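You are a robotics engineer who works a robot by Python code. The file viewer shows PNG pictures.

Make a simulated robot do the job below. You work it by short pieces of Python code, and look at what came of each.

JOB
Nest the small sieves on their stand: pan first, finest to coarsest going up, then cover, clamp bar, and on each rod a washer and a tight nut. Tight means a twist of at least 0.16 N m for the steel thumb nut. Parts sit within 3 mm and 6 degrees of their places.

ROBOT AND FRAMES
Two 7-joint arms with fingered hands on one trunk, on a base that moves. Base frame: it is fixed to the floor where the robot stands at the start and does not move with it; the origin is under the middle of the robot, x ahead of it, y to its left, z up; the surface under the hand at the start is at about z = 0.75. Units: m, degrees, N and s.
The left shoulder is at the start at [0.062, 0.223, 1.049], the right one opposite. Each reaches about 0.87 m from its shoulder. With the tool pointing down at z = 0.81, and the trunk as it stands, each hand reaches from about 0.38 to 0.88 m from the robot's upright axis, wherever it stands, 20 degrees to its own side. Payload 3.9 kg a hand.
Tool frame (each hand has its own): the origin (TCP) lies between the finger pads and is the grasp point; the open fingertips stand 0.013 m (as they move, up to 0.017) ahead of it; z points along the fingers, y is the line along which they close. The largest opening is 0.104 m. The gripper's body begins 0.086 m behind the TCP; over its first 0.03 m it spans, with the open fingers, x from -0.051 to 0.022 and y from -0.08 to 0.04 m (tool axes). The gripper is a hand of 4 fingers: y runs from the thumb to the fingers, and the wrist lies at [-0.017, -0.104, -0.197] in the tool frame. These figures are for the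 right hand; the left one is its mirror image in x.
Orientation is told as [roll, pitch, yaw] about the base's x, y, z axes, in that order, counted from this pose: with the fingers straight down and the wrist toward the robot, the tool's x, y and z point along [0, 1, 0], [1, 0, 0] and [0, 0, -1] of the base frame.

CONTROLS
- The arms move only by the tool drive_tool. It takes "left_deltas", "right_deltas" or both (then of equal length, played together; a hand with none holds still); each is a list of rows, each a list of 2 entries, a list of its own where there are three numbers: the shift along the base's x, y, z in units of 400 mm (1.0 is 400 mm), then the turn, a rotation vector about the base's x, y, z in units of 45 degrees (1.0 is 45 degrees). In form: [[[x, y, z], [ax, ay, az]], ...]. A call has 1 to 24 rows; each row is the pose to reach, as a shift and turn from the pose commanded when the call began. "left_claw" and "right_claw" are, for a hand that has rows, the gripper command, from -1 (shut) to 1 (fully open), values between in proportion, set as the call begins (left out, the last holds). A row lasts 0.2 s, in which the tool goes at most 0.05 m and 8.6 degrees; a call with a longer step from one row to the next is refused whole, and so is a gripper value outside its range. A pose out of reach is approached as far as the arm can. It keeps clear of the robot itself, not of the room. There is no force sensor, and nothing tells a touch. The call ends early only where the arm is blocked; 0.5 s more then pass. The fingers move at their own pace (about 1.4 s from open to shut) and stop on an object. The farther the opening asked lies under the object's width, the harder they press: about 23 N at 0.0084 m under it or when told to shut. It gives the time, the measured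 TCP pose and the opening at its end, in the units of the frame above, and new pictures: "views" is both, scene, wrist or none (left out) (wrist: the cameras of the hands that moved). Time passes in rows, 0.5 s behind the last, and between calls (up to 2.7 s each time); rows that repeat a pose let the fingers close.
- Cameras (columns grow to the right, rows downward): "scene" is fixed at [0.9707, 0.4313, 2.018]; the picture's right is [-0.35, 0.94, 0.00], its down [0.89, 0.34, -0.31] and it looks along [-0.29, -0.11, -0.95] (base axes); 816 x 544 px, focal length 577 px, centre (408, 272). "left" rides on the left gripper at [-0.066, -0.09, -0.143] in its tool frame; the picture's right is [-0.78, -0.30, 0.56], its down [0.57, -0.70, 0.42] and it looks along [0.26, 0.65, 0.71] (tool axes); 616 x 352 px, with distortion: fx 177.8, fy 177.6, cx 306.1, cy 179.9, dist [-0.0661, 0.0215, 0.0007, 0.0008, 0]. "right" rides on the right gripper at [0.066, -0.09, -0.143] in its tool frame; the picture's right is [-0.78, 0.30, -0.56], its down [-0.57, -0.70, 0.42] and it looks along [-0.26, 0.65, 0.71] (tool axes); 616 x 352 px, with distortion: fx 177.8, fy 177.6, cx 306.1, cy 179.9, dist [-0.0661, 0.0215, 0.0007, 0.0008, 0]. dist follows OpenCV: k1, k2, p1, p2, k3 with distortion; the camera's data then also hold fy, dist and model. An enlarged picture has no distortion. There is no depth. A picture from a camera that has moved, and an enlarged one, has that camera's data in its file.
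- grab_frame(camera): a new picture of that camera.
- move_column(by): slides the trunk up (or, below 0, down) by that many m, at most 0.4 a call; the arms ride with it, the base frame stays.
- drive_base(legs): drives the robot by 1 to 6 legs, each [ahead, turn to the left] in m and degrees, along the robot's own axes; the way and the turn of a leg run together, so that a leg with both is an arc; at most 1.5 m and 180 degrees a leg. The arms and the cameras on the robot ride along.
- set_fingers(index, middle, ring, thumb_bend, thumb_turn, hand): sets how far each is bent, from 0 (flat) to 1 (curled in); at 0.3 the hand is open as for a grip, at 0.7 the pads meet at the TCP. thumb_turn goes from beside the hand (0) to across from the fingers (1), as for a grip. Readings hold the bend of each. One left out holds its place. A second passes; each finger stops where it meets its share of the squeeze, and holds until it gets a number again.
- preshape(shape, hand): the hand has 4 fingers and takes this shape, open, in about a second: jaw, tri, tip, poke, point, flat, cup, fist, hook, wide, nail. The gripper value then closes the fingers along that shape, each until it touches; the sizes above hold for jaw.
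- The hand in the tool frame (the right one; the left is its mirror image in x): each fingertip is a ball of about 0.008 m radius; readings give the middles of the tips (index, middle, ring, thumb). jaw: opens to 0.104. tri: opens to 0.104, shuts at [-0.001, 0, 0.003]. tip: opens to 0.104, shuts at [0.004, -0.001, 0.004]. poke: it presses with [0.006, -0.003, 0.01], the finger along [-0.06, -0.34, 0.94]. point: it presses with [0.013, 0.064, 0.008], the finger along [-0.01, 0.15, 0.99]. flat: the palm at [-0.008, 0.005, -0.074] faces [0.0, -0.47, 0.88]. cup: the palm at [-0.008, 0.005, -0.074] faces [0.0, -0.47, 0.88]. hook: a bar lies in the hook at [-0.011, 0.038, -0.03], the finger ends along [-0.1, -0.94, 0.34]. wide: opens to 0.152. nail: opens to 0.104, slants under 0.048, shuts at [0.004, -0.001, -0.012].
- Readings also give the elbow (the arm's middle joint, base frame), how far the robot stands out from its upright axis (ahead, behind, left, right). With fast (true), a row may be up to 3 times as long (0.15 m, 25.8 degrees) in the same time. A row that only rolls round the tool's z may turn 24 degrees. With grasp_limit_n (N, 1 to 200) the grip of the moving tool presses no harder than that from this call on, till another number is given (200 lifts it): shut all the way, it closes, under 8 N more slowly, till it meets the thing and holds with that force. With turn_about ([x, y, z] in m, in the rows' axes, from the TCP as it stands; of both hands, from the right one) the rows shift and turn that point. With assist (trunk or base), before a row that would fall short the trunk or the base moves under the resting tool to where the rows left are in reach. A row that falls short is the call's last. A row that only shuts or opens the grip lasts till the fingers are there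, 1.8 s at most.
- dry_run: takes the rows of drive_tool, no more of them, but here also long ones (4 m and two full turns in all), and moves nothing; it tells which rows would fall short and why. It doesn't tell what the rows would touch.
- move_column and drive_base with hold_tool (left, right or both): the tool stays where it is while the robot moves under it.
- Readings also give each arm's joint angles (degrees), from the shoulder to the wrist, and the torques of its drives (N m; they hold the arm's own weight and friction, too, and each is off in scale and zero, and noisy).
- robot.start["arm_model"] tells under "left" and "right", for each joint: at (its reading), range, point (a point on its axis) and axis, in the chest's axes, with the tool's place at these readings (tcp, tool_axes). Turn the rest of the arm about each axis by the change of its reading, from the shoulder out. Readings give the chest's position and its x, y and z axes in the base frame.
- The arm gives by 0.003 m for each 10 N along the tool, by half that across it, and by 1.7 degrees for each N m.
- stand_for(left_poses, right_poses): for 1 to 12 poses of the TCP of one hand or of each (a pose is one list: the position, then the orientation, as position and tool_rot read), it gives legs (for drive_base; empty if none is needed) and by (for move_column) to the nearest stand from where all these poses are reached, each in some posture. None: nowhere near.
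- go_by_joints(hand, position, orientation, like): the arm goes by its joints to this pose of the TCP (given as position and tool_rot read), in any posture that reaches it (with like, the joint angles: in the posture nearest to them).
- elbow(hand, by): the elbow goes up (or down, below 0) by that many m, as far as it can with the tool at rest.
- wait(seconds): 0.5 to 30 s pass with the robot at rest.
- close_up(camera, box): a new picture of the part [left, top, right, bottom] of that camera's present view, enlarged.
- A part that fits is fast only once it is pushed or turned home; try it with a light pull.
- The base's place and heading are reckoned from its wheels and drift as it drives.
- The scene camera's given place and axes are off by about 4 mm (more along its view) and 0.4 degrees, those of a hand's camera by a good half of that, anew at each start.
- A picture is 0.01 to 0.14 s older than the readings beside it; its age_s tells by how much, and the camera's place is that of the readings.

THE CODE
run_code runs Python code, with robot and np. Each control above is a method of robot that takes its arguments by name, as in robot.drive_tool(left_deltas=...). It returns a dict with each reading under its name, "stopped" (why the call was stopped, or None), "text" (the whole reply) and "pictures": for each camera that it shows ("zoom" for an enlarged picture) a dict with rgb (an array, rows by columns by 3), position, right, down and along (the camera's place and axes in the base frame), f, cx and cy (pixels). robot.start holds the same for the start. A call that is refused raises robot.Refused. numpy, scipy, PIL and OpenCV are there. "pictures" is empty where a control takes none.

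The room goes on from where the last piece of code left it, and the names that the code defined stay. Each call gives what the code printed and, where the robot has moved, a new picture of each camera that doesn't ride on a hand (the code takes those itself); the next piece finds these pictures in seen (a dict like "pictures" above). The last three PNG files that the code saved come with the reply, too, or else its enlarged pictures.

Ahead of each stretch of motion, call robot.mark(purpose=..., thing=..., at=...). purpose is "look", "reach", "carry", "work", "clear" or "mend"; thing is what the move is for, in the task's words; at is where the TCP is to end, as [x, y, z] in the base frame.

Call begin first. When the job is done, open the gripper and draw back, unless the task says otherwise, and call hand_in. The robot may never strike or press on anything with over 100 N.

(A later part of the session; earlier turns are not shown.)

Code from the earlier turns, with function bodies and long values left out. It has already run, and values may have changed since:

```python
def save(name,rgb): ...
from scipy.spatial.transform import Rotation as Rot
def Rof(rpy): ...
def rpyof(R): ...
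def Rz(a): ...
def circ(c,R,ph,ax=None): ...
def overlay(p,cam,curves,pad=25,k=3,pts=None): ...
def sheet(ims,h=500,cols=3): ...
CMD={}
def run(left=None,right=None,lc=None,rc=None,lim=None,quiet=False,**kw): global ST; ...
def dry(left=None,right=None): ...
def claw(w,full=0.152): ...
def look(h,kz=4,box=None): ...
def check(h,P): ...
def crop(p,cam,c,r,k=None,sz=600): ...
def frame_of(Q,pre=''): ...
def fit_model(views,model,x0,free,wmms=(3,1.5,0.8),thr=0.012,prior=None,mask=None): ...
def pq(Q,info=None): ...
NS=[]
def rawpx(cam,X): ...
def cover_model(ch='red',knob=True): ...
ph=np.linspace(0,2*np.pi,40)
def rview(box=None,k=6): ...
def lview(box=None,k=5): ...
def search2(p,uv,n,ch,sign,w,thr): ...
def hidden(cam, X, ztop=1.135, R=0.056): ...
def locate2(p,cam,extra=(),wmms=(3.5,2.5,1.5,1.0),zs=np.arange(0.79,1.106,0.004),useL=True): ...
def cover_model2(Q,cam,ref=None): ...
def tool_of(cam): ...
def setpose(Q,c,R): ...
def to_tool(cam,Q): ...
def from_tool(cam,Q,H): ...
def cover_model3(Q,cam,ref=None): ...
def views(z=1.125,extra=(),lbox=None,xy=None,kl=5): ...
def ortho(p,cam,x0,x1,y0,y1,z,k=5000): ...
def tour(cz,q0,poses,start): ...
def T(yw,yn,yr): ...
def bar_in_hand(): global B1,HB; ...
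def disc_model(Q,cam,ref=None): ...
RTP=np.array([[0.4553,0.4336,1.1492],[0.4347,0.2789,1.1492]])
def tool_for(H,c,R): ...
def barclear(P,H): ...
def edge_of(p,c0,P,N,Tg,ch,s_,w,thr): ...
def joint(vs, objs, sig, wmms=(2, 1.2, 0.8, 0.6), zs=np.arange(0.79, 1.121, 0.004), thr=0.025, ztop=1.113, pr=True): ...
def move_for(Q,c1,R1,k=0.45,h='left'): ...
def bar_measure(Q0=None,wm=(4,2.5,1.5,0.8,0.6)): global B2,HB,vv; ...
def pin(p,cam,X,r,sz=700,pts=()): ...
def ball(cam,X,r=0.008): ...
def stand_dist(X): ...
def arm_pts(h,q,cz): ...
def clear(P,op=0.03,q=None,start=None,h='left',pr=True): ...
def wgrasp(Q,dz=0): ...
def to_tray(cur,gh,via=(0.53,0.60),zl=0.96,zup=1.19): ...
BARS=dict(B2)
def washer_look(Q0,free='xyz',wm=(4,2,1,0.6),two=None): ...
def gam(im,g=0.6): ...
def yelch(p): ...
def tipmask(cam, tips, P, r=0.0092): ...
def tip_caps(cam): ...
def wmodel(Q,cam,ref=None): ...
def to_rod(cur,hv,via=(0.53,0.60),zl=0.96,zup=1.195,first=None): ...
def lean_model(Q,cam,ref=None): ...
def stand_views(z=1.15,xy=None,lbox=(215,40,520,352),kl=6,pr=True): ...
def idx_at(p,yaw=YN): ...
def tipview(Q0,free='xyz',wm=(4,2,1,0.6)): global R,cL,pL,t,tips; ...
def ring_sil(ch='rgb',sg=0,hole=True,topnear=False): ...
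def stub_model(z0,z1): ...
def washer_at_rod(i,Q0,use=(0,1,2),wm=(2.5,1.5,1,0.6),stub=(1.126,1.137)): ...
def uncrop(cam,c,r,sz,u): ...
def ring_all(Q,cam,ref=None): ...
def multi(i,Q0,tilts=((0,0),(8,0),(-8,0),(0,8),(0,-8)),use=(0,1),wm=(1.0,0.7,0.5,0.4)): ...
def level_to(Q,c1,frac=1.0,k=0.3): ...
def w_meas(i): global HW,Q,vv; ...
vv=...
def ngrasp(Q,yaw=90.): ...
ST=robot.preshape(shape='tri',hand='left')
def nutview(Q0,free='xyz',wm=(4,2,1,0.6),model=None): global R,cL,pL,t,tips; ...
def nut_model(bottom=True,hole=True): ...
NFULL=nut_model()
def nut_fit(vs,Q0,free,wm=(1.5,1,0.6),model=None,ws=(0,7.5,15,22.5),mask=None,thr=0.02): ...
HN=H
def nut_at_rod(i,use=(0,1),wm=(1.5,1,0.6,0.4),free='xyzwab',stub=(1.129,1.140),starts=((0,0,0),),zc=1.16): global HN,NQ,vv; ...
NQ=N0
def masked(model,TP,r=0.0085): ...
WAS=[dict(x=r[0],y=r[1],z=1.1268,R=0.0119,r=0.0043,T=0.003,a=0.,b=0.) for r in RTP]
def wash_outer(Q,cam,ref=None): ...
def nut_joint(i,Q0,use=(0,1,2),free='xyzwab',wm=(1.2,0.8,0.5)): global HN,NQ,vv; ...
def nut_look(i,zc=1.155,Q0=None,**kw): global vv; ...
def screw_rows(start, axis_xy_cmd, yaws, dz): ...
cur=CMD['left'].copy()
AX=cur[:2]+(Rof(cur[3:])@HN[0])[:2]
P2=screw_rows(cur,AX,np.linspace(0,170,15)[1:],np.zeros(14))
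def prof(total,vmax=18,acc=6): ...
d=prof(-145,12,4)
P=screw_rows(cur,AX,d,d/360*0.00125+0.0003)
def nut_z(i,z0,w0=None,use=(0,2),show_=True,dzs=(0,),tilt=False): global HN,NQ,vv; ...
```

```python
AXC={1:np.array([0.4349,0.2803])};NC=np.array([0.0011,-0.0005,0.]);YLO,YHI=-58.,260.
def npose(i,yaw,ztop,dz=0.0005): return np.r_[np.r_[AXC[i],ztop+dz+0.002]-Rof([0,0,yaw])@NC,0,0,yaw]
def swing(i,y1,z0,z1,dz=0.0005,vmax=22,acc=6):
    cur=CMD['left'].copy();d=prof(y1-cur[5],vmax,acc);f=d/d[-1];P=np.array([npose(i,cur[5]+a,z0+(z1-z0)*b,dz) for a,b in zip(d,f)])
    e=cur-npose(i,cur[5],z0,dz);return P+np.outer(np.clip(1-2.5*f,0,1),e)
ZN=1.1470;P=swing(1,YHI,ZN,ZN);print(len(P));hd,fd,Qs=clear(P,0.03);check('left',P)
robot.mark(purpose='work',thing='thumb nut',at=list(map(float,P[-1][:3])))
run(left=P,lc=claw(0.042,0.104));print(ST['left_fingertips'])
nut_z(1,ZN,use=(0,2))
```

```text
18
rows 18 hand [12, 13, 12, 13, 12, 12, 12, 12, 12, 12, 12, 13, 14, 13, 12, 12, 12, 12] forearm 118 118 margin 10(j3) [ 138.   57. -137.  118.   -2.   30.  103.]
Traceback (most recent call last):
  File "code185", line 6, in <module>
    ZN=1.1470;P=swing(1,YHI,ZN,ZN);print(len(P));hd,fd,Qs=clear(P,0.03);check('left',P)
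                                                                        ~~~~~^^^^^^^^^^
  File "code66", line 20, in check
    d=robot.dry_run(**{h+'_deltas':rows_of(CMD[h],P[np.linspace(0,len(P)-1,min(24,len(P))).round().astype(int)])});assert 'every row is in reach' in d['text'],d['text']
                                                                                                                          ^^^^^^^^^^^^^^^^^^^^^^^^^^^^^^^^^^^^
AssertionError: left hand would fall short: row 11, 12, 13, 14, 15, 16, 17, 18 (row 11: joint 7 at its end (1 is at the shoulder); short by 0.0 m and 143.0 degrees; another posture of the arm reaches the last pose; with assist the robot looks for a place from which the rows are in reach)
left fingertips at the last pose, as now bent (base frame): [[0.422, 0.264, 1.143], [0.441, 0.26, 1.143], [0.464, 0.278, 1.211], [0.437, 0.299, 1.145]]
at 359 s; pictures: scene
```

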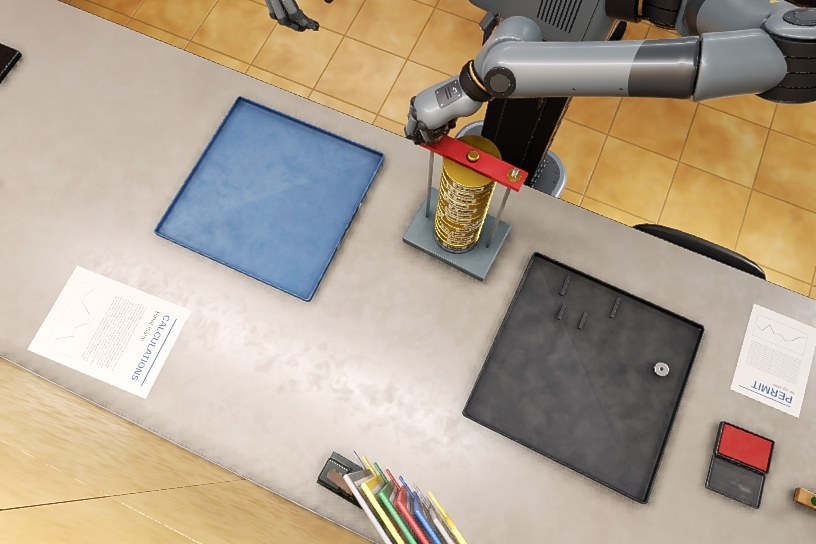

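```python
def rows_of(c,P):
    Rc=Rof(c[3:]);o=[];prev=np.zeros(3)
    for p in P:
        r=np.degrees(Rot.from_matrix(Rof(p[3:])@Rc.T).as_rotvec());n=np.linalg.norm(r)
        if n>1e-6: r=min((r,r*(1-360/n)),key=lambda v:np.linalg.norm(v-prev))
        prev=r;o.append([list(map(float,(p[:3]-c[:3])/0.4)),list(map(float,r/45))])
    return o
print(np.array(rows_of(CMD['left'],P))[:,1].round(2).T);check('left',P)
robot.mark(purpose='work',thing='thumb nut',at=list(map(float,P[-1][:3])))
run(left=P,lc=claw(0.042,0.104));print(ST['left_fingertips'])
nut_z(1,ZN,use=(0,2))
```

```text
[[ 0.    0.    0.    0.    0.    0.    0.    0.    0.    0.    0.    0.    0.    0.   -0.   -0.   -0.   -0.  ]
 [ 0.    0.    0.    0.    0.    0.    0.    0.    0.    0.    0.    0.    0.    0.   -0.   -0.   -0.   -0.  ]
 [ 0.12  0.38  0.75  1.21  1.67  2.12  2.58  3.04  3.5   3.96  4.42  4.88  5.33  5.79  6.25  6.63  6.88  7.  ]]
left at [  0.4341   0.2781   1.1484  -0.2      0.     -99.8   ] err mm [ 0.4 -1.9 -1.1] deg [-0.2  0.   0.2] open 0.0432 q [135.9, 57.3, -134.9, 117.4, -4.6, 30.2, 105.7] elb [0.3418, 0.6619, 1.5019]
t 363.0 chest [0.0251, 0.384, 1.2702] stopped None
[[-0.0089, 0.0278, 0.0041], [0.0106, 0.029, 0.0039], [0.03, -0.0068, -0.0536], [-0.0001, -0.0296, 0.0026]]
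nut top z 1.1470 gap 10.5 mm off [-0.1 -0.1] w 18.1 {0: (106, 76, 0.74), 1: (57, 52, 0.48)} in tool [ 0.9 -0.3  0.6]
at 363 s; pictures: scene, a.png
```

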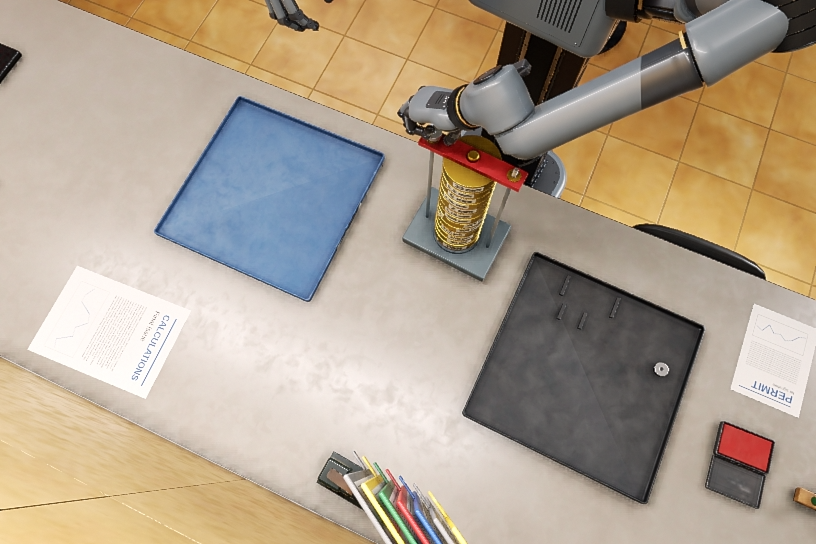

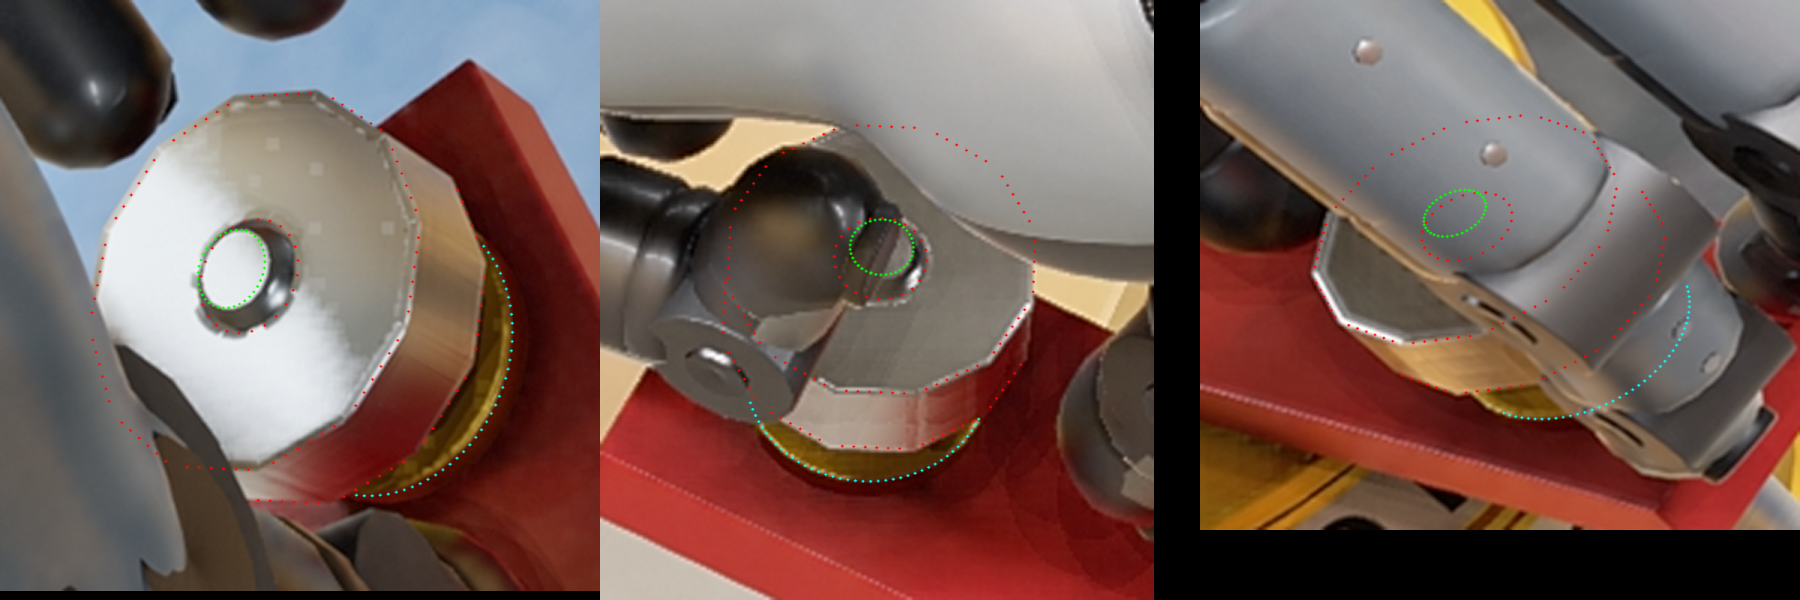

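```python
PITCH=0.00125
def stroke(i,z0,y1=None,lim=10,dz=0.0005,vmax=22):
    y1=YLO if y1 is None else y1;cur=CMD['left'].copy();z1=z0-PITCH*(cur[5]-y1)/360;P=np.vstack([cur,swing(i,y1,z0,z1,dz,vmax)])
    robot.mark(purpose='work',thing='thumb nut',at=list(map(float,P[-1][:3])))
    run(left=P,lc=-1,lim=lim,quiet=True);e=np.r_[ST['left_position'],ST['left_tool_rot']]-CMD['left'];e[3:]=(e[3:]+180)%360-180
    print('stroke t',ST['clock'],'err',(1000*e[:3]).round(1),e[3:].round(1),'open',ST['left_opening'],'tq',ST['left_joint torques'][4:]);return z1
def back(i,z,y1=None,dz=0.0005):
    P=swing(i,YHI if y1 is None else y1,z,z,dz);robot.mark(purpose='work',thing='thumb nut',at=list(map(float,P[-1][:3])))
    run(left=P,lc=claw(0.042,0.104),quiet=True)
check('left',swing(1,YLO,ZN,ZN))
ZN=stroke(1,ZN);print(ZN,ST['left_joint angles']);nut_z(1,ZN,dzs=(0,-0.0015))
```

```text
stroke t 368.4 err [ 0.2 -1.8 -2.8] [ 0.3 -0.3 -0.2] open 0.0211 tq [0.65, -0.69, -0.06]
1.1458958333333333 [114.9, 65.6, -97.5, 120.8, -85.7, 42.1, -145.5]
nut top z 1.1460 gap 9.5 mm off [-0.1  0.1] w 3.8 {0: (66, 45, 0.78), 1: (89, 77, 0.4)} in tool [1.8 0.1 0.9]
at 368 s; pictures: scene, a.png
```

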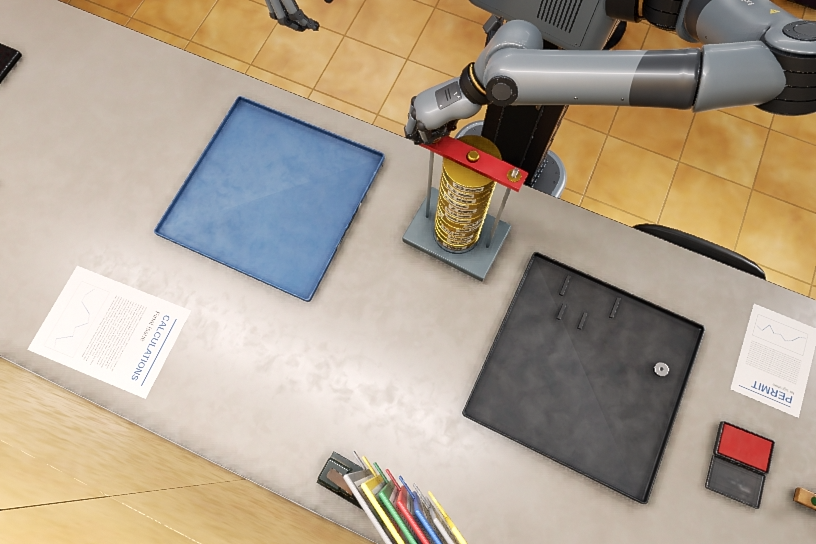

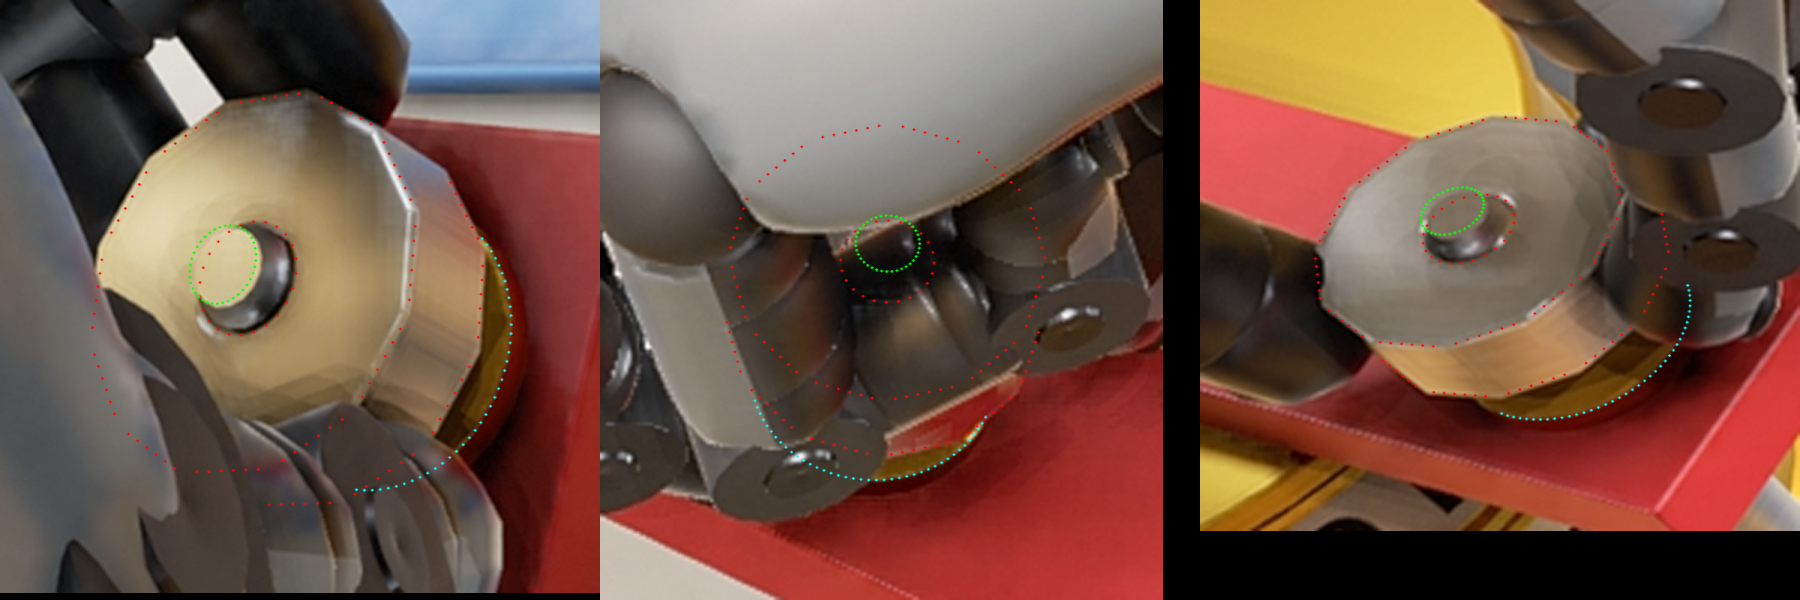

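```python
def stroke(i,z0,y1=None,lim=10,dz=0.0005,vmax=22):
    y1=YLO if y1 is None else y1;cur=CMD['left'].copy();z1=z0-PITCH*(cur[5]-y1)/360;S=swing(i,y1,z0,z1,dz,vmax);P=np.vstack([cur+(S[0]-cur)*0.15,S])
    robot.mark(purpose='work',thing='thumb nut',at=list(map(float,P[-1][:3])))
    run(left=P,lc=-1,lim=lim,quiet=True);e=np.r_[ST['left_position'],ST['left_tool_rot']]-CMD['left'];e[3:]=(e[3:]+180)%360-180
    print('stroke t',ST['clock'],'err',(1000*e[:3]).round(1),e[3:].round(1),'open',ST['left_opening'],'tq',ST['left_joint torques'][4:]);return z1
def cycles(i,n,use=(0,2)):
    global ZN
    for k in range(n):
        gap=ZN-0.010-1.1265;dz=0.0005 if gap>0.0035 else 0.0017
        back(i,ZN,dz=dz);zp=stroke(i,ZN,dz=dz);nut_z(i,zp,use=use,show_=(k==n-1))
        assert abs(NQ['z']-zp)<0.0006 and np.abs(HN[0][:2]-NC[:2]).max()<0.0025,'look'
        ZN=0.5*(zp+NQ['z'])
cycles(1,4)
```

```text
stroke t 376.6 err [ 1.  -2.2 -1.7] [-0.1 -0.1 -0.3] open 0.0207 tq [0.98, -0.74, 0.05]
nut top z 1.1457 gap 9.2 mm off [-0.3  0.1] w 28.6 {0: (64, 39, 0.81), 1: (83, 69, 0.69)} in tool [ 1.1 -0.7 -0.3]
Traceback (most recent call last):
  File "code188", line 13, in <module>
    cycles(1,4)
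    ~~~~~~^^^^^
  File "code188", line 11, in cycles
    assert abs(NQ['z']-zp)<0.0006 and np.abs(HN[0][:2]-NC[:2]).max()<0.0025,'look'
           ^^^^^^^^^^^^^^^^^^^^^^^^^^^^^^^^^^^^^^^^^^^^^^^^^^^^^^^^^^^^^^^^
AssertionError: look
at 377 s; pictures: scene, 3399_zoom.png, 3400_zoom.png, 3401_zoom.png
```

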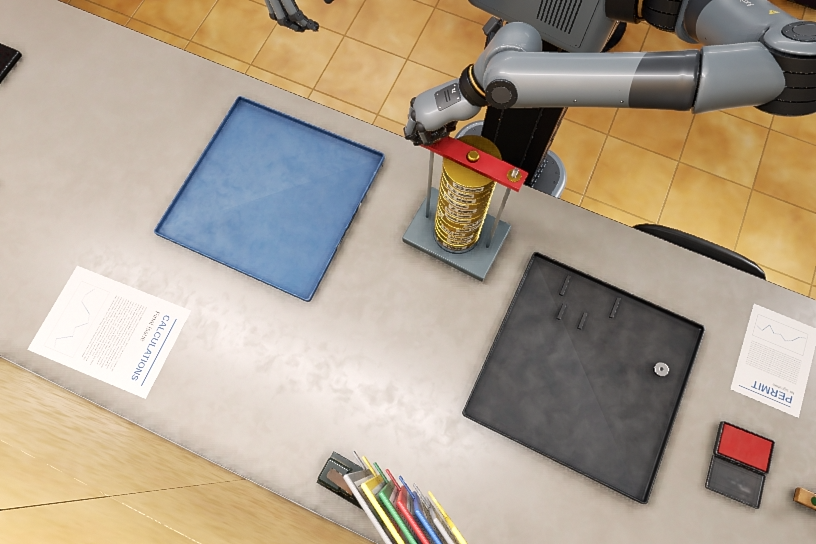

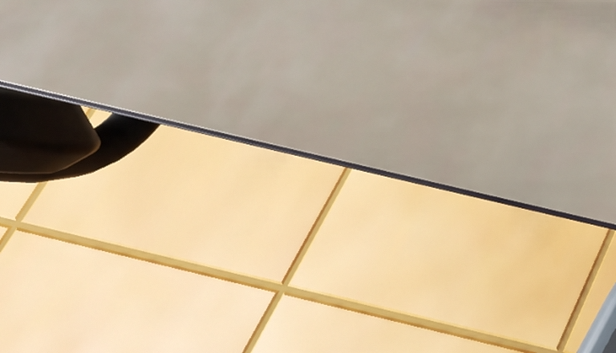

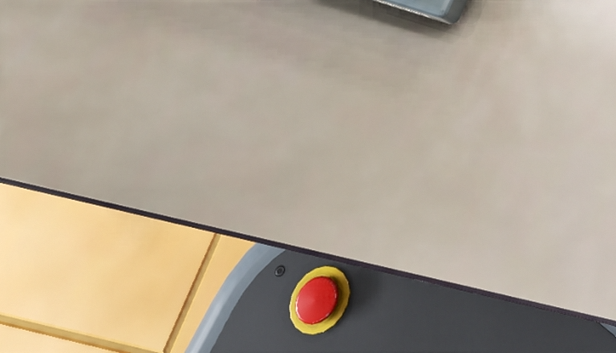

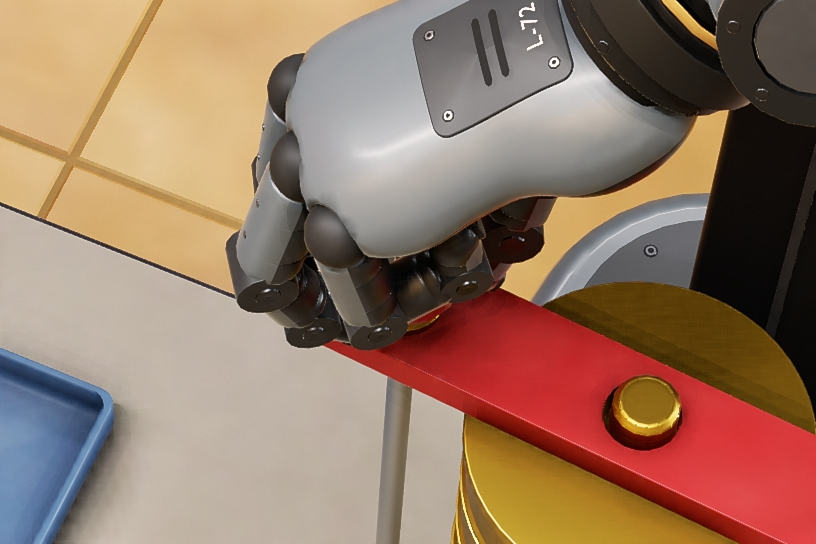

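```python
def local_z(i,p,cam,z0,wm=(1.0,0.6,0.4),ws=(0,7.5,15,22.5)):
    # the camera may shift sideways; rod tip and nut are on one axis
    TP=tip_caps(vv[0][1]);TP=TP[:2]+TP[3:]
    def model(Q,c,ref=None):
        s=Q['u']*cam['right']+Q['v']*cam['down'];N=dict(NQ,x=RTP[i][0],y=RTP[i][1],z=Q['z'],w=Q['w'],a=0.,b=0.);rf=ref or Q;Nr=dict(N,z=rf['z'],w=rf['w'])
        o=masked(NFULL,TP)(N,c,Nr)+disc_model(dict(x=RTP[i][0],y=RTP[i][1],z=1.1490,R=0.00295),c)*3
        return [(P+s,A,B,ch,sg) for P,A,B,ch,sg in o]
    best=None
    for w in ws:
        Q,info=fit_model([(p,cam)],model,dict(u=0.,v=0.,z=z0,w=np.radians(w)),'uvzw',wmms=wm,thr=0.012);n=info[0][1]-info[0][2]*10
        if best is None or n>best[0]: best=(n,Q,info)
    Q=best[1];return Q,best[2],gam(overlay(p,cam,[np.vstack([m[0] for m in model(Q,cam)])],pad=30,k=None),0.8)
ims=[]
for k in(0,2):
    Q,info,im=local_z(1,*vv[k],1.1450);pq(Q,info);ims.append(im)
save('a.png',sheet(ims,750,2))
```

```text
{'u': 0.0002, 'v': 0.0002, 'z': 1.1457, 'w': -0.57} {0: (129, 105, 0.36)}
{'u': 0.0001, 'v': 0.0002, 'z': 1.1459, 'w': 3.02} {0: (157, 133, 0.34)}
at 377 s; pictures: a.png
```

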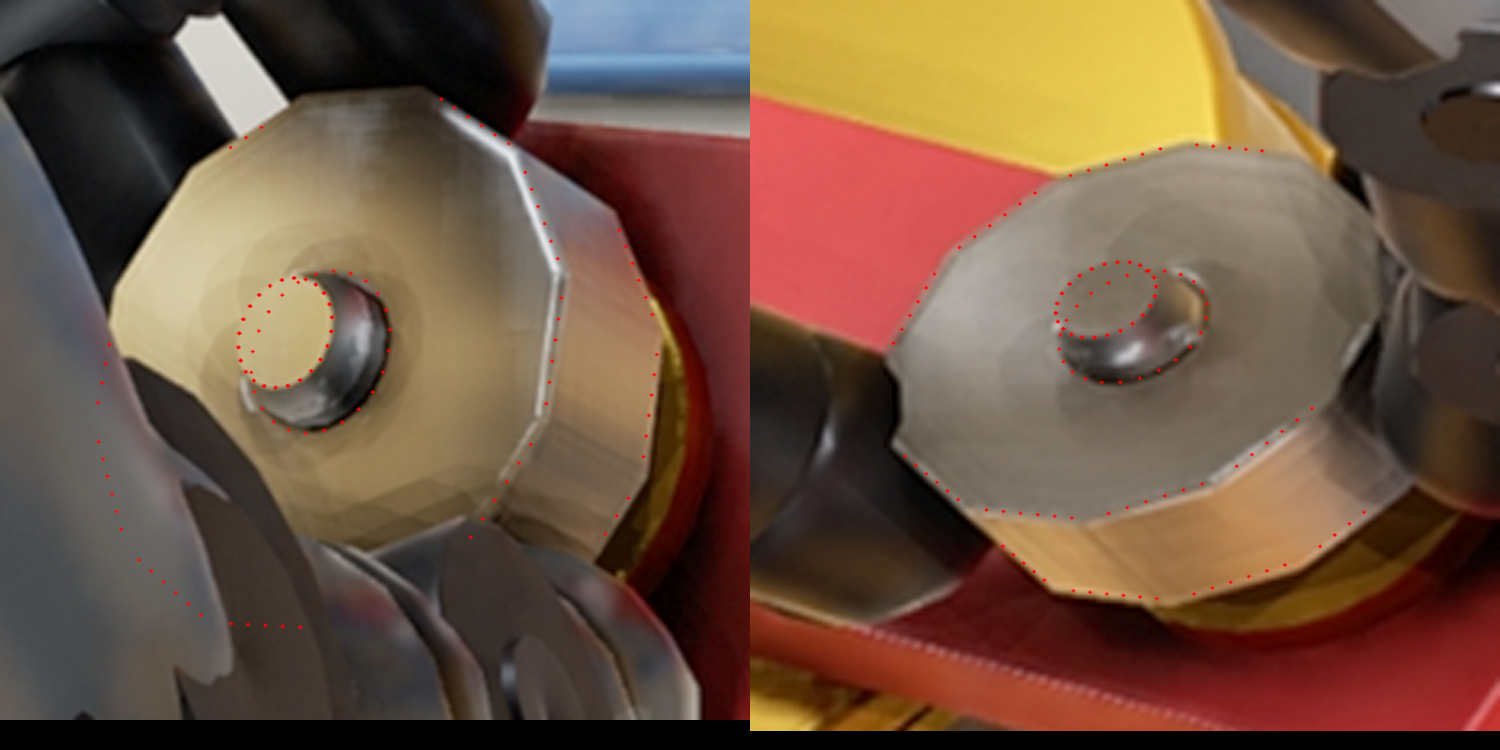

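```python
def zread(i,z0,ks=(0,2),show_=False):
    global vv
    vv=stand_views(1.14,RTP[i][:2],pr=False);o=[];ims=[]
    for k in ks:
        try: Q,info,im=local_z(i,*vv[k],z0);o.append((Q['z'],np.degrees(Q['w'])%30,info[0]));ims.append(im)
        except Exception as e: print('no view',k)
    z=float(np.average([a[0] for a in o],weights=[a[2][1]**2 for a in o]));c=to_tool(vv[0][1],dict(x=RTP[i][0],y=RTP[i][1],z=z))[0]
    print('t',ST['clock'],'nut top %.4f gap %.1f'%(z,1000*(z-0.010-1.1265)),[(round(a[0],4),round(a[1],1),a[2]) for a in o],'in tool',(1000*c).round(1));save('a.png',sheet(ims,600,3));return z,c
ZN=1.1458;back(1,ZN);print(ST['left_opening']);zread(1,ZN,(0,1))
```

```text
0.0416
t 380.7 nut top 1.1446 gap 8.1 [(1.1455, np.float64(0.6), (152, 123, 0.27)), (1.1434, np.float64(2.8), (144, 109, 0.87))] in tool [1.6 0.2 0.6]
at 381 s; pictures: scene, a.png
```

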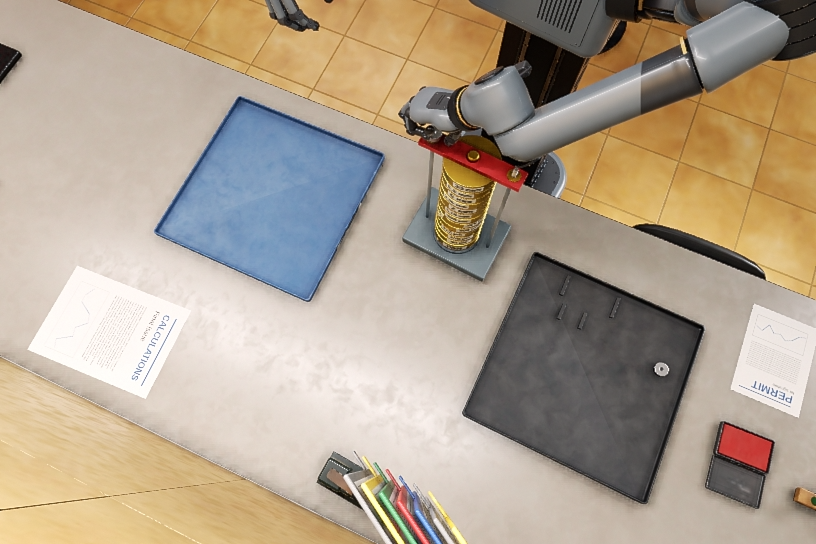

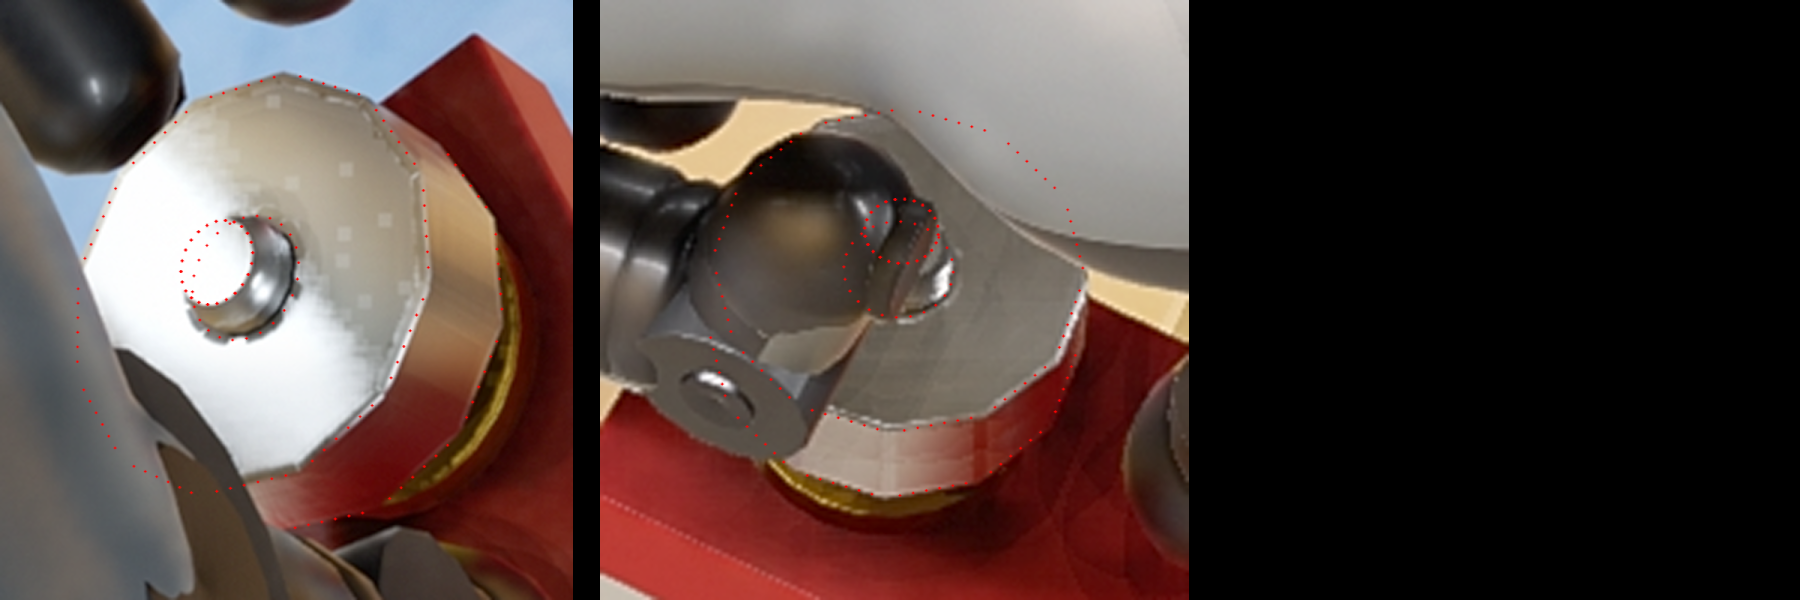

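```python
def stroke(i,z0,y1=None,lim=10,dz=0.0005,vmax=22):
    y1=YLO if y1 is None else y1;cur=CMD['left'].copy();z1=z0-PITCH*(cur[5]-y1)/360;P=np.vstack([cur,swing(i,y1,z0,z1,dz,vmax)])
    robot.mark(purpose='work',thing='thumb nut',at=list(map(float,P[-1][:3])))
    run(left=P,lc=-1,lim=lim,quiet=True);e=np.r_[ST['left_position'],ST['left_tool_rot']]-CMD['left'];e[3:]=(e[3:]+180)%360-180
    print('stroke t',ST['clock'],'err',(1000*e[:3]).round(1),e[3:].round(1),'open',ST['left_opening'],'tq',ST['left_joint torques'][4:]);return z1
zp=stroke(1,1.1457);ZN,c=zread(1,zp)
```

```text
stroke t 386.0 err [-1.1 -2.4 -2.5] [-0.1 -0.4 -0.5] open 0.0191 tq [0.29, -0.56, -0.16]
t 386.0 nut top 1.1445 gap 8.0 [(1.1444, np.float64(16.8), (122, 108, 0.31)), (1.1446, np.float64(16.6), (147, 131, 0.23))] in tool [3.1 0.  1. ]
at 386 s; pictures: scene, a.png
```

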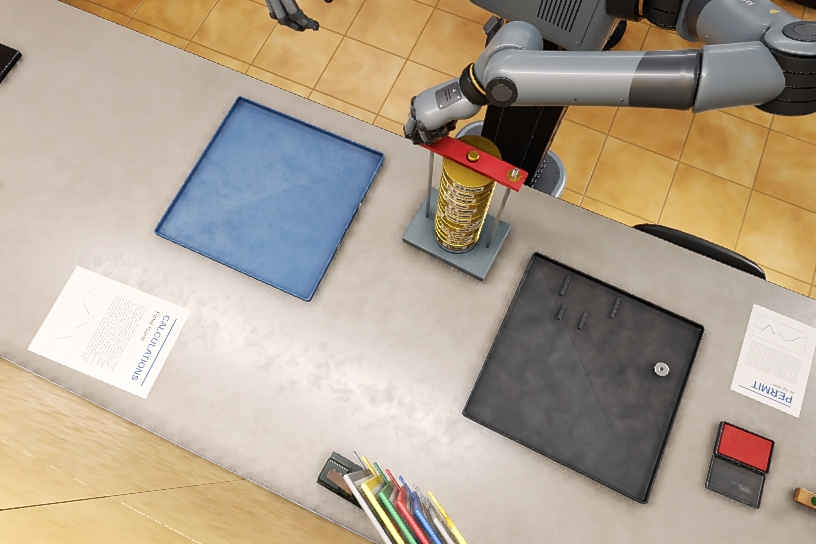

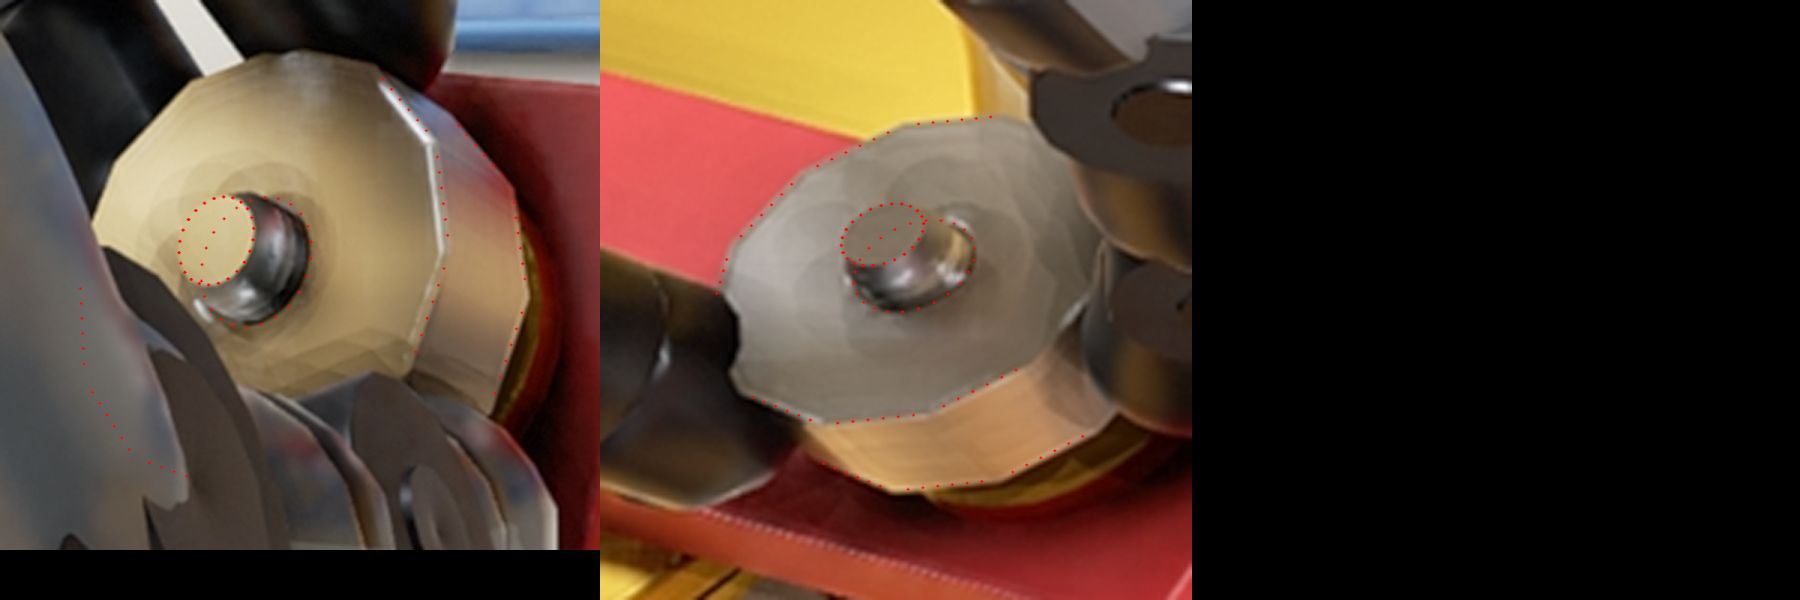

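```python
import inspect
for k in range(3):
    back(1,ZN); zp=stroke(1,ZN); zo=ZN; ZN,c=zread(1,zp)
    print('advance %.2f mm'%(1000*(zo-ZN)))
    if abs(ZN-zp)>0.0008: print('unexpected');break
```

```text
stroke t 394.7 err [-1.4 -1.9 -1.9] [ 0.1 -0.2 -0.1] open 0.0203 tq [-0.16, 0.0, -0.31]
t 394.7 nut top 1.1434 gap 6.9 [(1.1433, np.float64(13.8), (124, 111, 0.36)), (1.1435, np.float64(12.0), (146, 133, 0.35))] in tool [2.8 0.6 1.4]
advance 1.11 mm
stroke t 403.8 err [ 0.1 -2.  -2.5] [ 0.2 -0.3  0.1] open 0.0188 tq [0.01, -0.38, -0.46]
t 403.8 nut top 1.1432 gap 6.7 [(1.1433, np.float64(15.2), (109, 84, 0.47)), (1.1432, np.float64(16.7), (149, 135, 0.29))] in tool [ 3.8 -0.5 -0.2]
advance 0.21 mm
unexpected
at 404 s; pictures: scene, a.png
```

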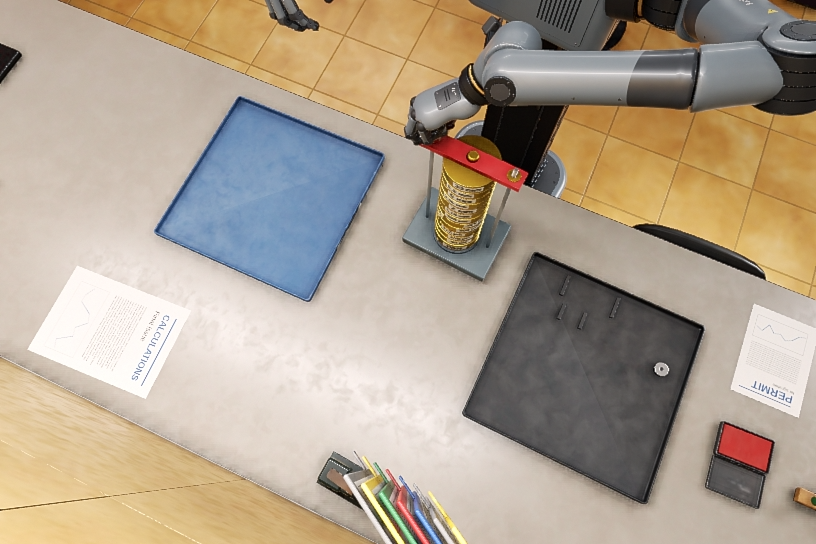

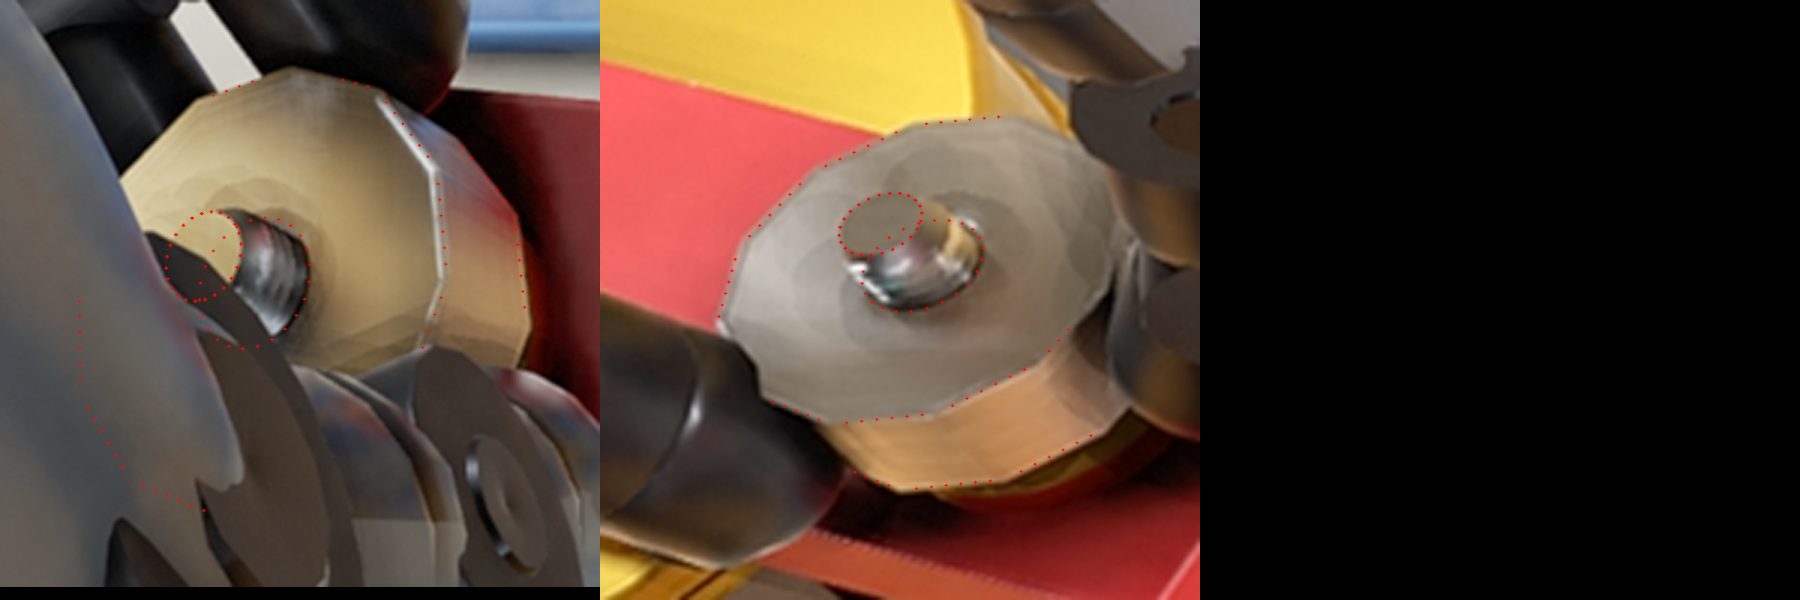

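```python
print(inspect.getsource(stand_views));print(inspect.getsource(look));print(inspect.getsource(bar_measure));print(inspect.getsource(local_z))
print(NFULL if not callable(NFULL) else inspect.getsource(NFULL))
print(NS, WAS, BARS)
for k in range(6):
    r=robot.wait(seconds=0.5) if False else None
print(ST['left_joint torques'],ST['left_fingertips'])
```

```text
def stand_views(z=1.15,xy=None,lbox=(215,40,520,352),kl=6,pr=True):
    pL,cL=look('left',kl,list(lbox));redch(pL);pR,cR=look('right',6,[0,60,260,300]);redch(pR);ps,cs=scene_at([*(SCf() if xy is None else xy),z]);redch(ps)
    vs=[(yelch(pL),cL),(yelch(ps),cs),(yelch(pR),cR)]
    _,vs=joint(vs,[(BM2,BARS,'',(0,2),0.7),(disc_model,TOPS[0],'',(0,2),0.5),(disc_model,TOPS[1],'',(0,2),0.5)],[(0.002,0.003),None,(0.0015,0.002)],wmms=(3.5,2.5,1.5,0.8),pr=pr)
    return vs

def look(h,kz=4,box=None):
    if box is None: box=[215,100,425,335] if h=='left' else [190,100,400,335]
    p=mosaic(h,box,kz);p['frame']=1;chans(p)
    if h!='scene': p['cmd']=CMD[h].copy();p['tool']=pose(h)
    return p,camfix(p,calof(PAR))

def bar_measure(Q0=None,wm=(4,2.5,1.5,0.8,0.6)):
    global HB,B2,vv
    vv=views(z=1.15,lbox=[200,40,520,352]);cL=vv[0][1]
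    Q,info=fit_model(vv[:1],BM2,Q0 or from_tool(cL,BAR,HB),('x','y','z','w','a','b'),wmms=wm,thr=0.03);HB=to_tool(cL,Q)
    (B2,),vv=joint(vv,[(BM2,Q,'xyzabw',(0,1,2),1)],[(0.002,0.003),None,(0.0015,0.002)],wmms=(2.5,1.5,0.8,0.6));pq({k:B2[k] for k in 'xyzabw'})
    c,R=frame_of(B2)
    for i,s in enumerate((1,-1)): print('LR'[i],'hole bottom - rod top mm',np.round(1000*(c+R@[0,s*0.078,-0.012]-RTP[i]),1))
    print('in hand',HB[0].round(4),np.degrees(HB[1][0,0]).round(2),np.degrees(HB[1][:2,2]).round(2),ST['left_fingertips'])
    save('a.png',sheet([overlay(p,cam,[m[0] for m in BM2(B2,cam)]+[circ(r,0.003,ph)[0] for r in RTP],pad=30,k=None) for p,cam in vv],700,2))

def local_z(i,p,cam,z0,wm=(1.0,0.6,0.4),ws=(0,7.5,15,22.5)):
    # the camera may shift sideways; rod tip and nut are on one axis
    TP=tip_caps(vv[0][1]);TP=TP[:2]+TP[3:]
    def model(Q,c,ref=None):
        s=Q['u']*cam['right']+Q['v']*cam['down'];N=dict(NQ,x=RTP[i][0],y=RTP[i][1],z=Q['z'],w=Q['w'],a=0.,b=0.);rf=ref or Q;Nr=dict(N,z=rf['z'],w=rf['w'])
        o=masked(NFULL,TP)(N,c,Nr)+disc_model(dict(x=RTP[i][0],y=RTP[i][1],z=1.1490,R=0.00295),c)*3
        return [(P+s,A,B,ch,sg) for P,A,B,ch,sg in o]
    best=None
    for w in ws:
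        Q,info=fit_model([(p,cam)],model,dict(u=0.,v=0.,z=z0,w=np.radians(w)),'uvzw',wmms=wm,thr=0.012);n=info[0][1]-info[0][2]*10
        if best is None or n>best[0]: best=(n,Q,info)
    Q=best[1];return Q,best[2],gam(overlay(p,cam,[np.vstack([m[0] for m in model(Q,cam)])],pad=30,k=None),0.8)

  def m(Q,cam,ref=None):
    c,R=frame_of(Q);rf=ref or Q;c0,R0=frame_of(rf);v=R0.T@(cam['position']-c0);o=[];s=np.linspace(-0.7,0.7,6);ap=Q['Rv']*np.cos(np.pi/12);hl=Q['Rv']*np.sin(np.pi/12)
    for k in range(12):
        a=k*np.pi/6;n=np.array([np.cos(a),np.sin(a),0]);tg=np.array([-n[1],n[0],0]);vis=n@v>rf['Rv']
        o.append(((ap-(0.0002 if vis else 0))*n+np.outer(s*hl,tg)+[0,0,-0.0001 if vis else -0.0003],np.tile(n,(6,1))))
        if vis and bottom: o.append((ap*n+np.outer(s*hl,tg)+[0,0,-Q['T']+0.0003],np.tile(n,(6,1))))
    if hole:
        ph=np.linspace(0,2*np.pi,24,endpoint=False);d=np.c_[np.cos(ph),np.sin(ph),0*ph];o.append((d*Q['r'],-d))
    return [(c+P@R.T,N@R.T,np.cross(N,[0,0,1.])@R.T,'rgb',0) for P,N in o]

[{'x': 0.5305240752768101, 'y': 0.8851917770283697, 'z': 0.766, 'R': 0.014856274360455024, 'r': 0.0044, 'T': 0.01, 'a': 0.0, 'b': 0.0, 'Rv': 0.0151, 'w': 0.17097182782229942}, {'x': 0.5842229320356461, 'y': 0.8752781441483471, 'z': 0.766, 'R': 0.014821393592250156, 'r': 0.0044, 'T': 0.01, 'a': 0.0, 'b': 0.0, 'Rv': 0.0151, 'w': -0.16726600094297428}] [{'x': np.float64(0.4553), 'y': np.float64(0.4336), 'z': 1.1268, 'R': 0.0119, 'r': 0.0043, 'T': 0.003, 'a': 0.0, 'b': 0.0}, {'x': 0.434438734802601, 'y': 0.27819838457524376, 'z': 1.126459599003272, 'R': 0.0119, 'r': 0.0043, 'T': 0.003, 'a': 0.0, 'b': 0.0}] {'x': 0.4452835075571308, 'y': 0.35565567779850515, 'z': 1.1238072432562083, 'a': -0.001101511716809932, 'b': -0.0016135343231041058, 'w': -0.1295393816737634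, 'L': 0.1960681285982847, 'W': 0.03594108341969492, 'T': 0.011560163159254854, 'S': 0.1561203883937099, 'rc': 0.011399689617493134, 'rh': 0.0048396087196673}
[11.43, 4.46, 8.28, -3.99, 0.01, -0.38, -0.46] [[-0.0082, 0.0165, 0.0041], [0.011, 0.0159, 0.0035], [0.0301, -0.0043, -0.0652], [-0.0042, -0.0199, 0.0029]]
at 404 s; pictures: none, as the robot has not moved
```

```python
vv=stand_views(1.14,RTP[1][:2],pr=False)
ph=np.linspace(0,2*np.pi,48,endpoint=False)
def ring(c,r): return np.c_[c[0]+r*np.cos(ph),c[1]+r*np.sin(ph),np.full(len(ph),c[2])]
ims=[]
for p,cam in vv:
    print(cam['position'])
    pts=[ring([*RTP[1][:2],1.1265],0.0119),ring([*RTP[1][:2],1.1238],0.0119),ring([*RTP[1][:2],ZN],0.0151),ring([*RTP[1][:2],ZN-0.010],0.0151)]
    ims.append(gam(overlay(p,cam,pts,pad=40,k=None),0.6))
save('a.png',sheet(ims,700,3))
```

```text
[0.3254 0.3222 1.2853]
[0.9547 0.4304 2.0178]
[0.284  0.0367 1.4191]
at 404 s; pictures: none, as the robot has not moved
```

View /tmp/a.png

```text
The path /tmp/a.png does not exist. Please provide a valid path.
```

```python
ims=ims[:3]+[gam(crop(p,cam,[*RTP[1][:2],1.134],0.028,sz=700),0.55) for p,cam in vv]
save('b.png',sheet(ims,700,3))
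```

```text
at 404 s; pictures: none, as the robot has not moved
```

```python
import os
print(os.getcwd(),[(f,os.path.getsize(f)) for f in os.listdir('.')][:30])
save('c.png',sheet(ims,600,3))
```

```text
/workdir/runs/start0 [('now.json', 28), ('.link', 217088), ('.new', 27), ('a.png', 1224358), ('g.png', 235235), ('.mark', 0), ('c.png', 624975), ('h.png', 257347), ('i.png', 287393), ('.shown', 20480), ('d.png', 607846), ('e.png', 501845), ('printed.txt', 0), ('left.png', 843482), ('pics', 262144), ('f.png', 544139), ('m.png', 922347), ('b.png', 2474600), ('right.png', 784641)]
at 404 s; pictures: c.png
```

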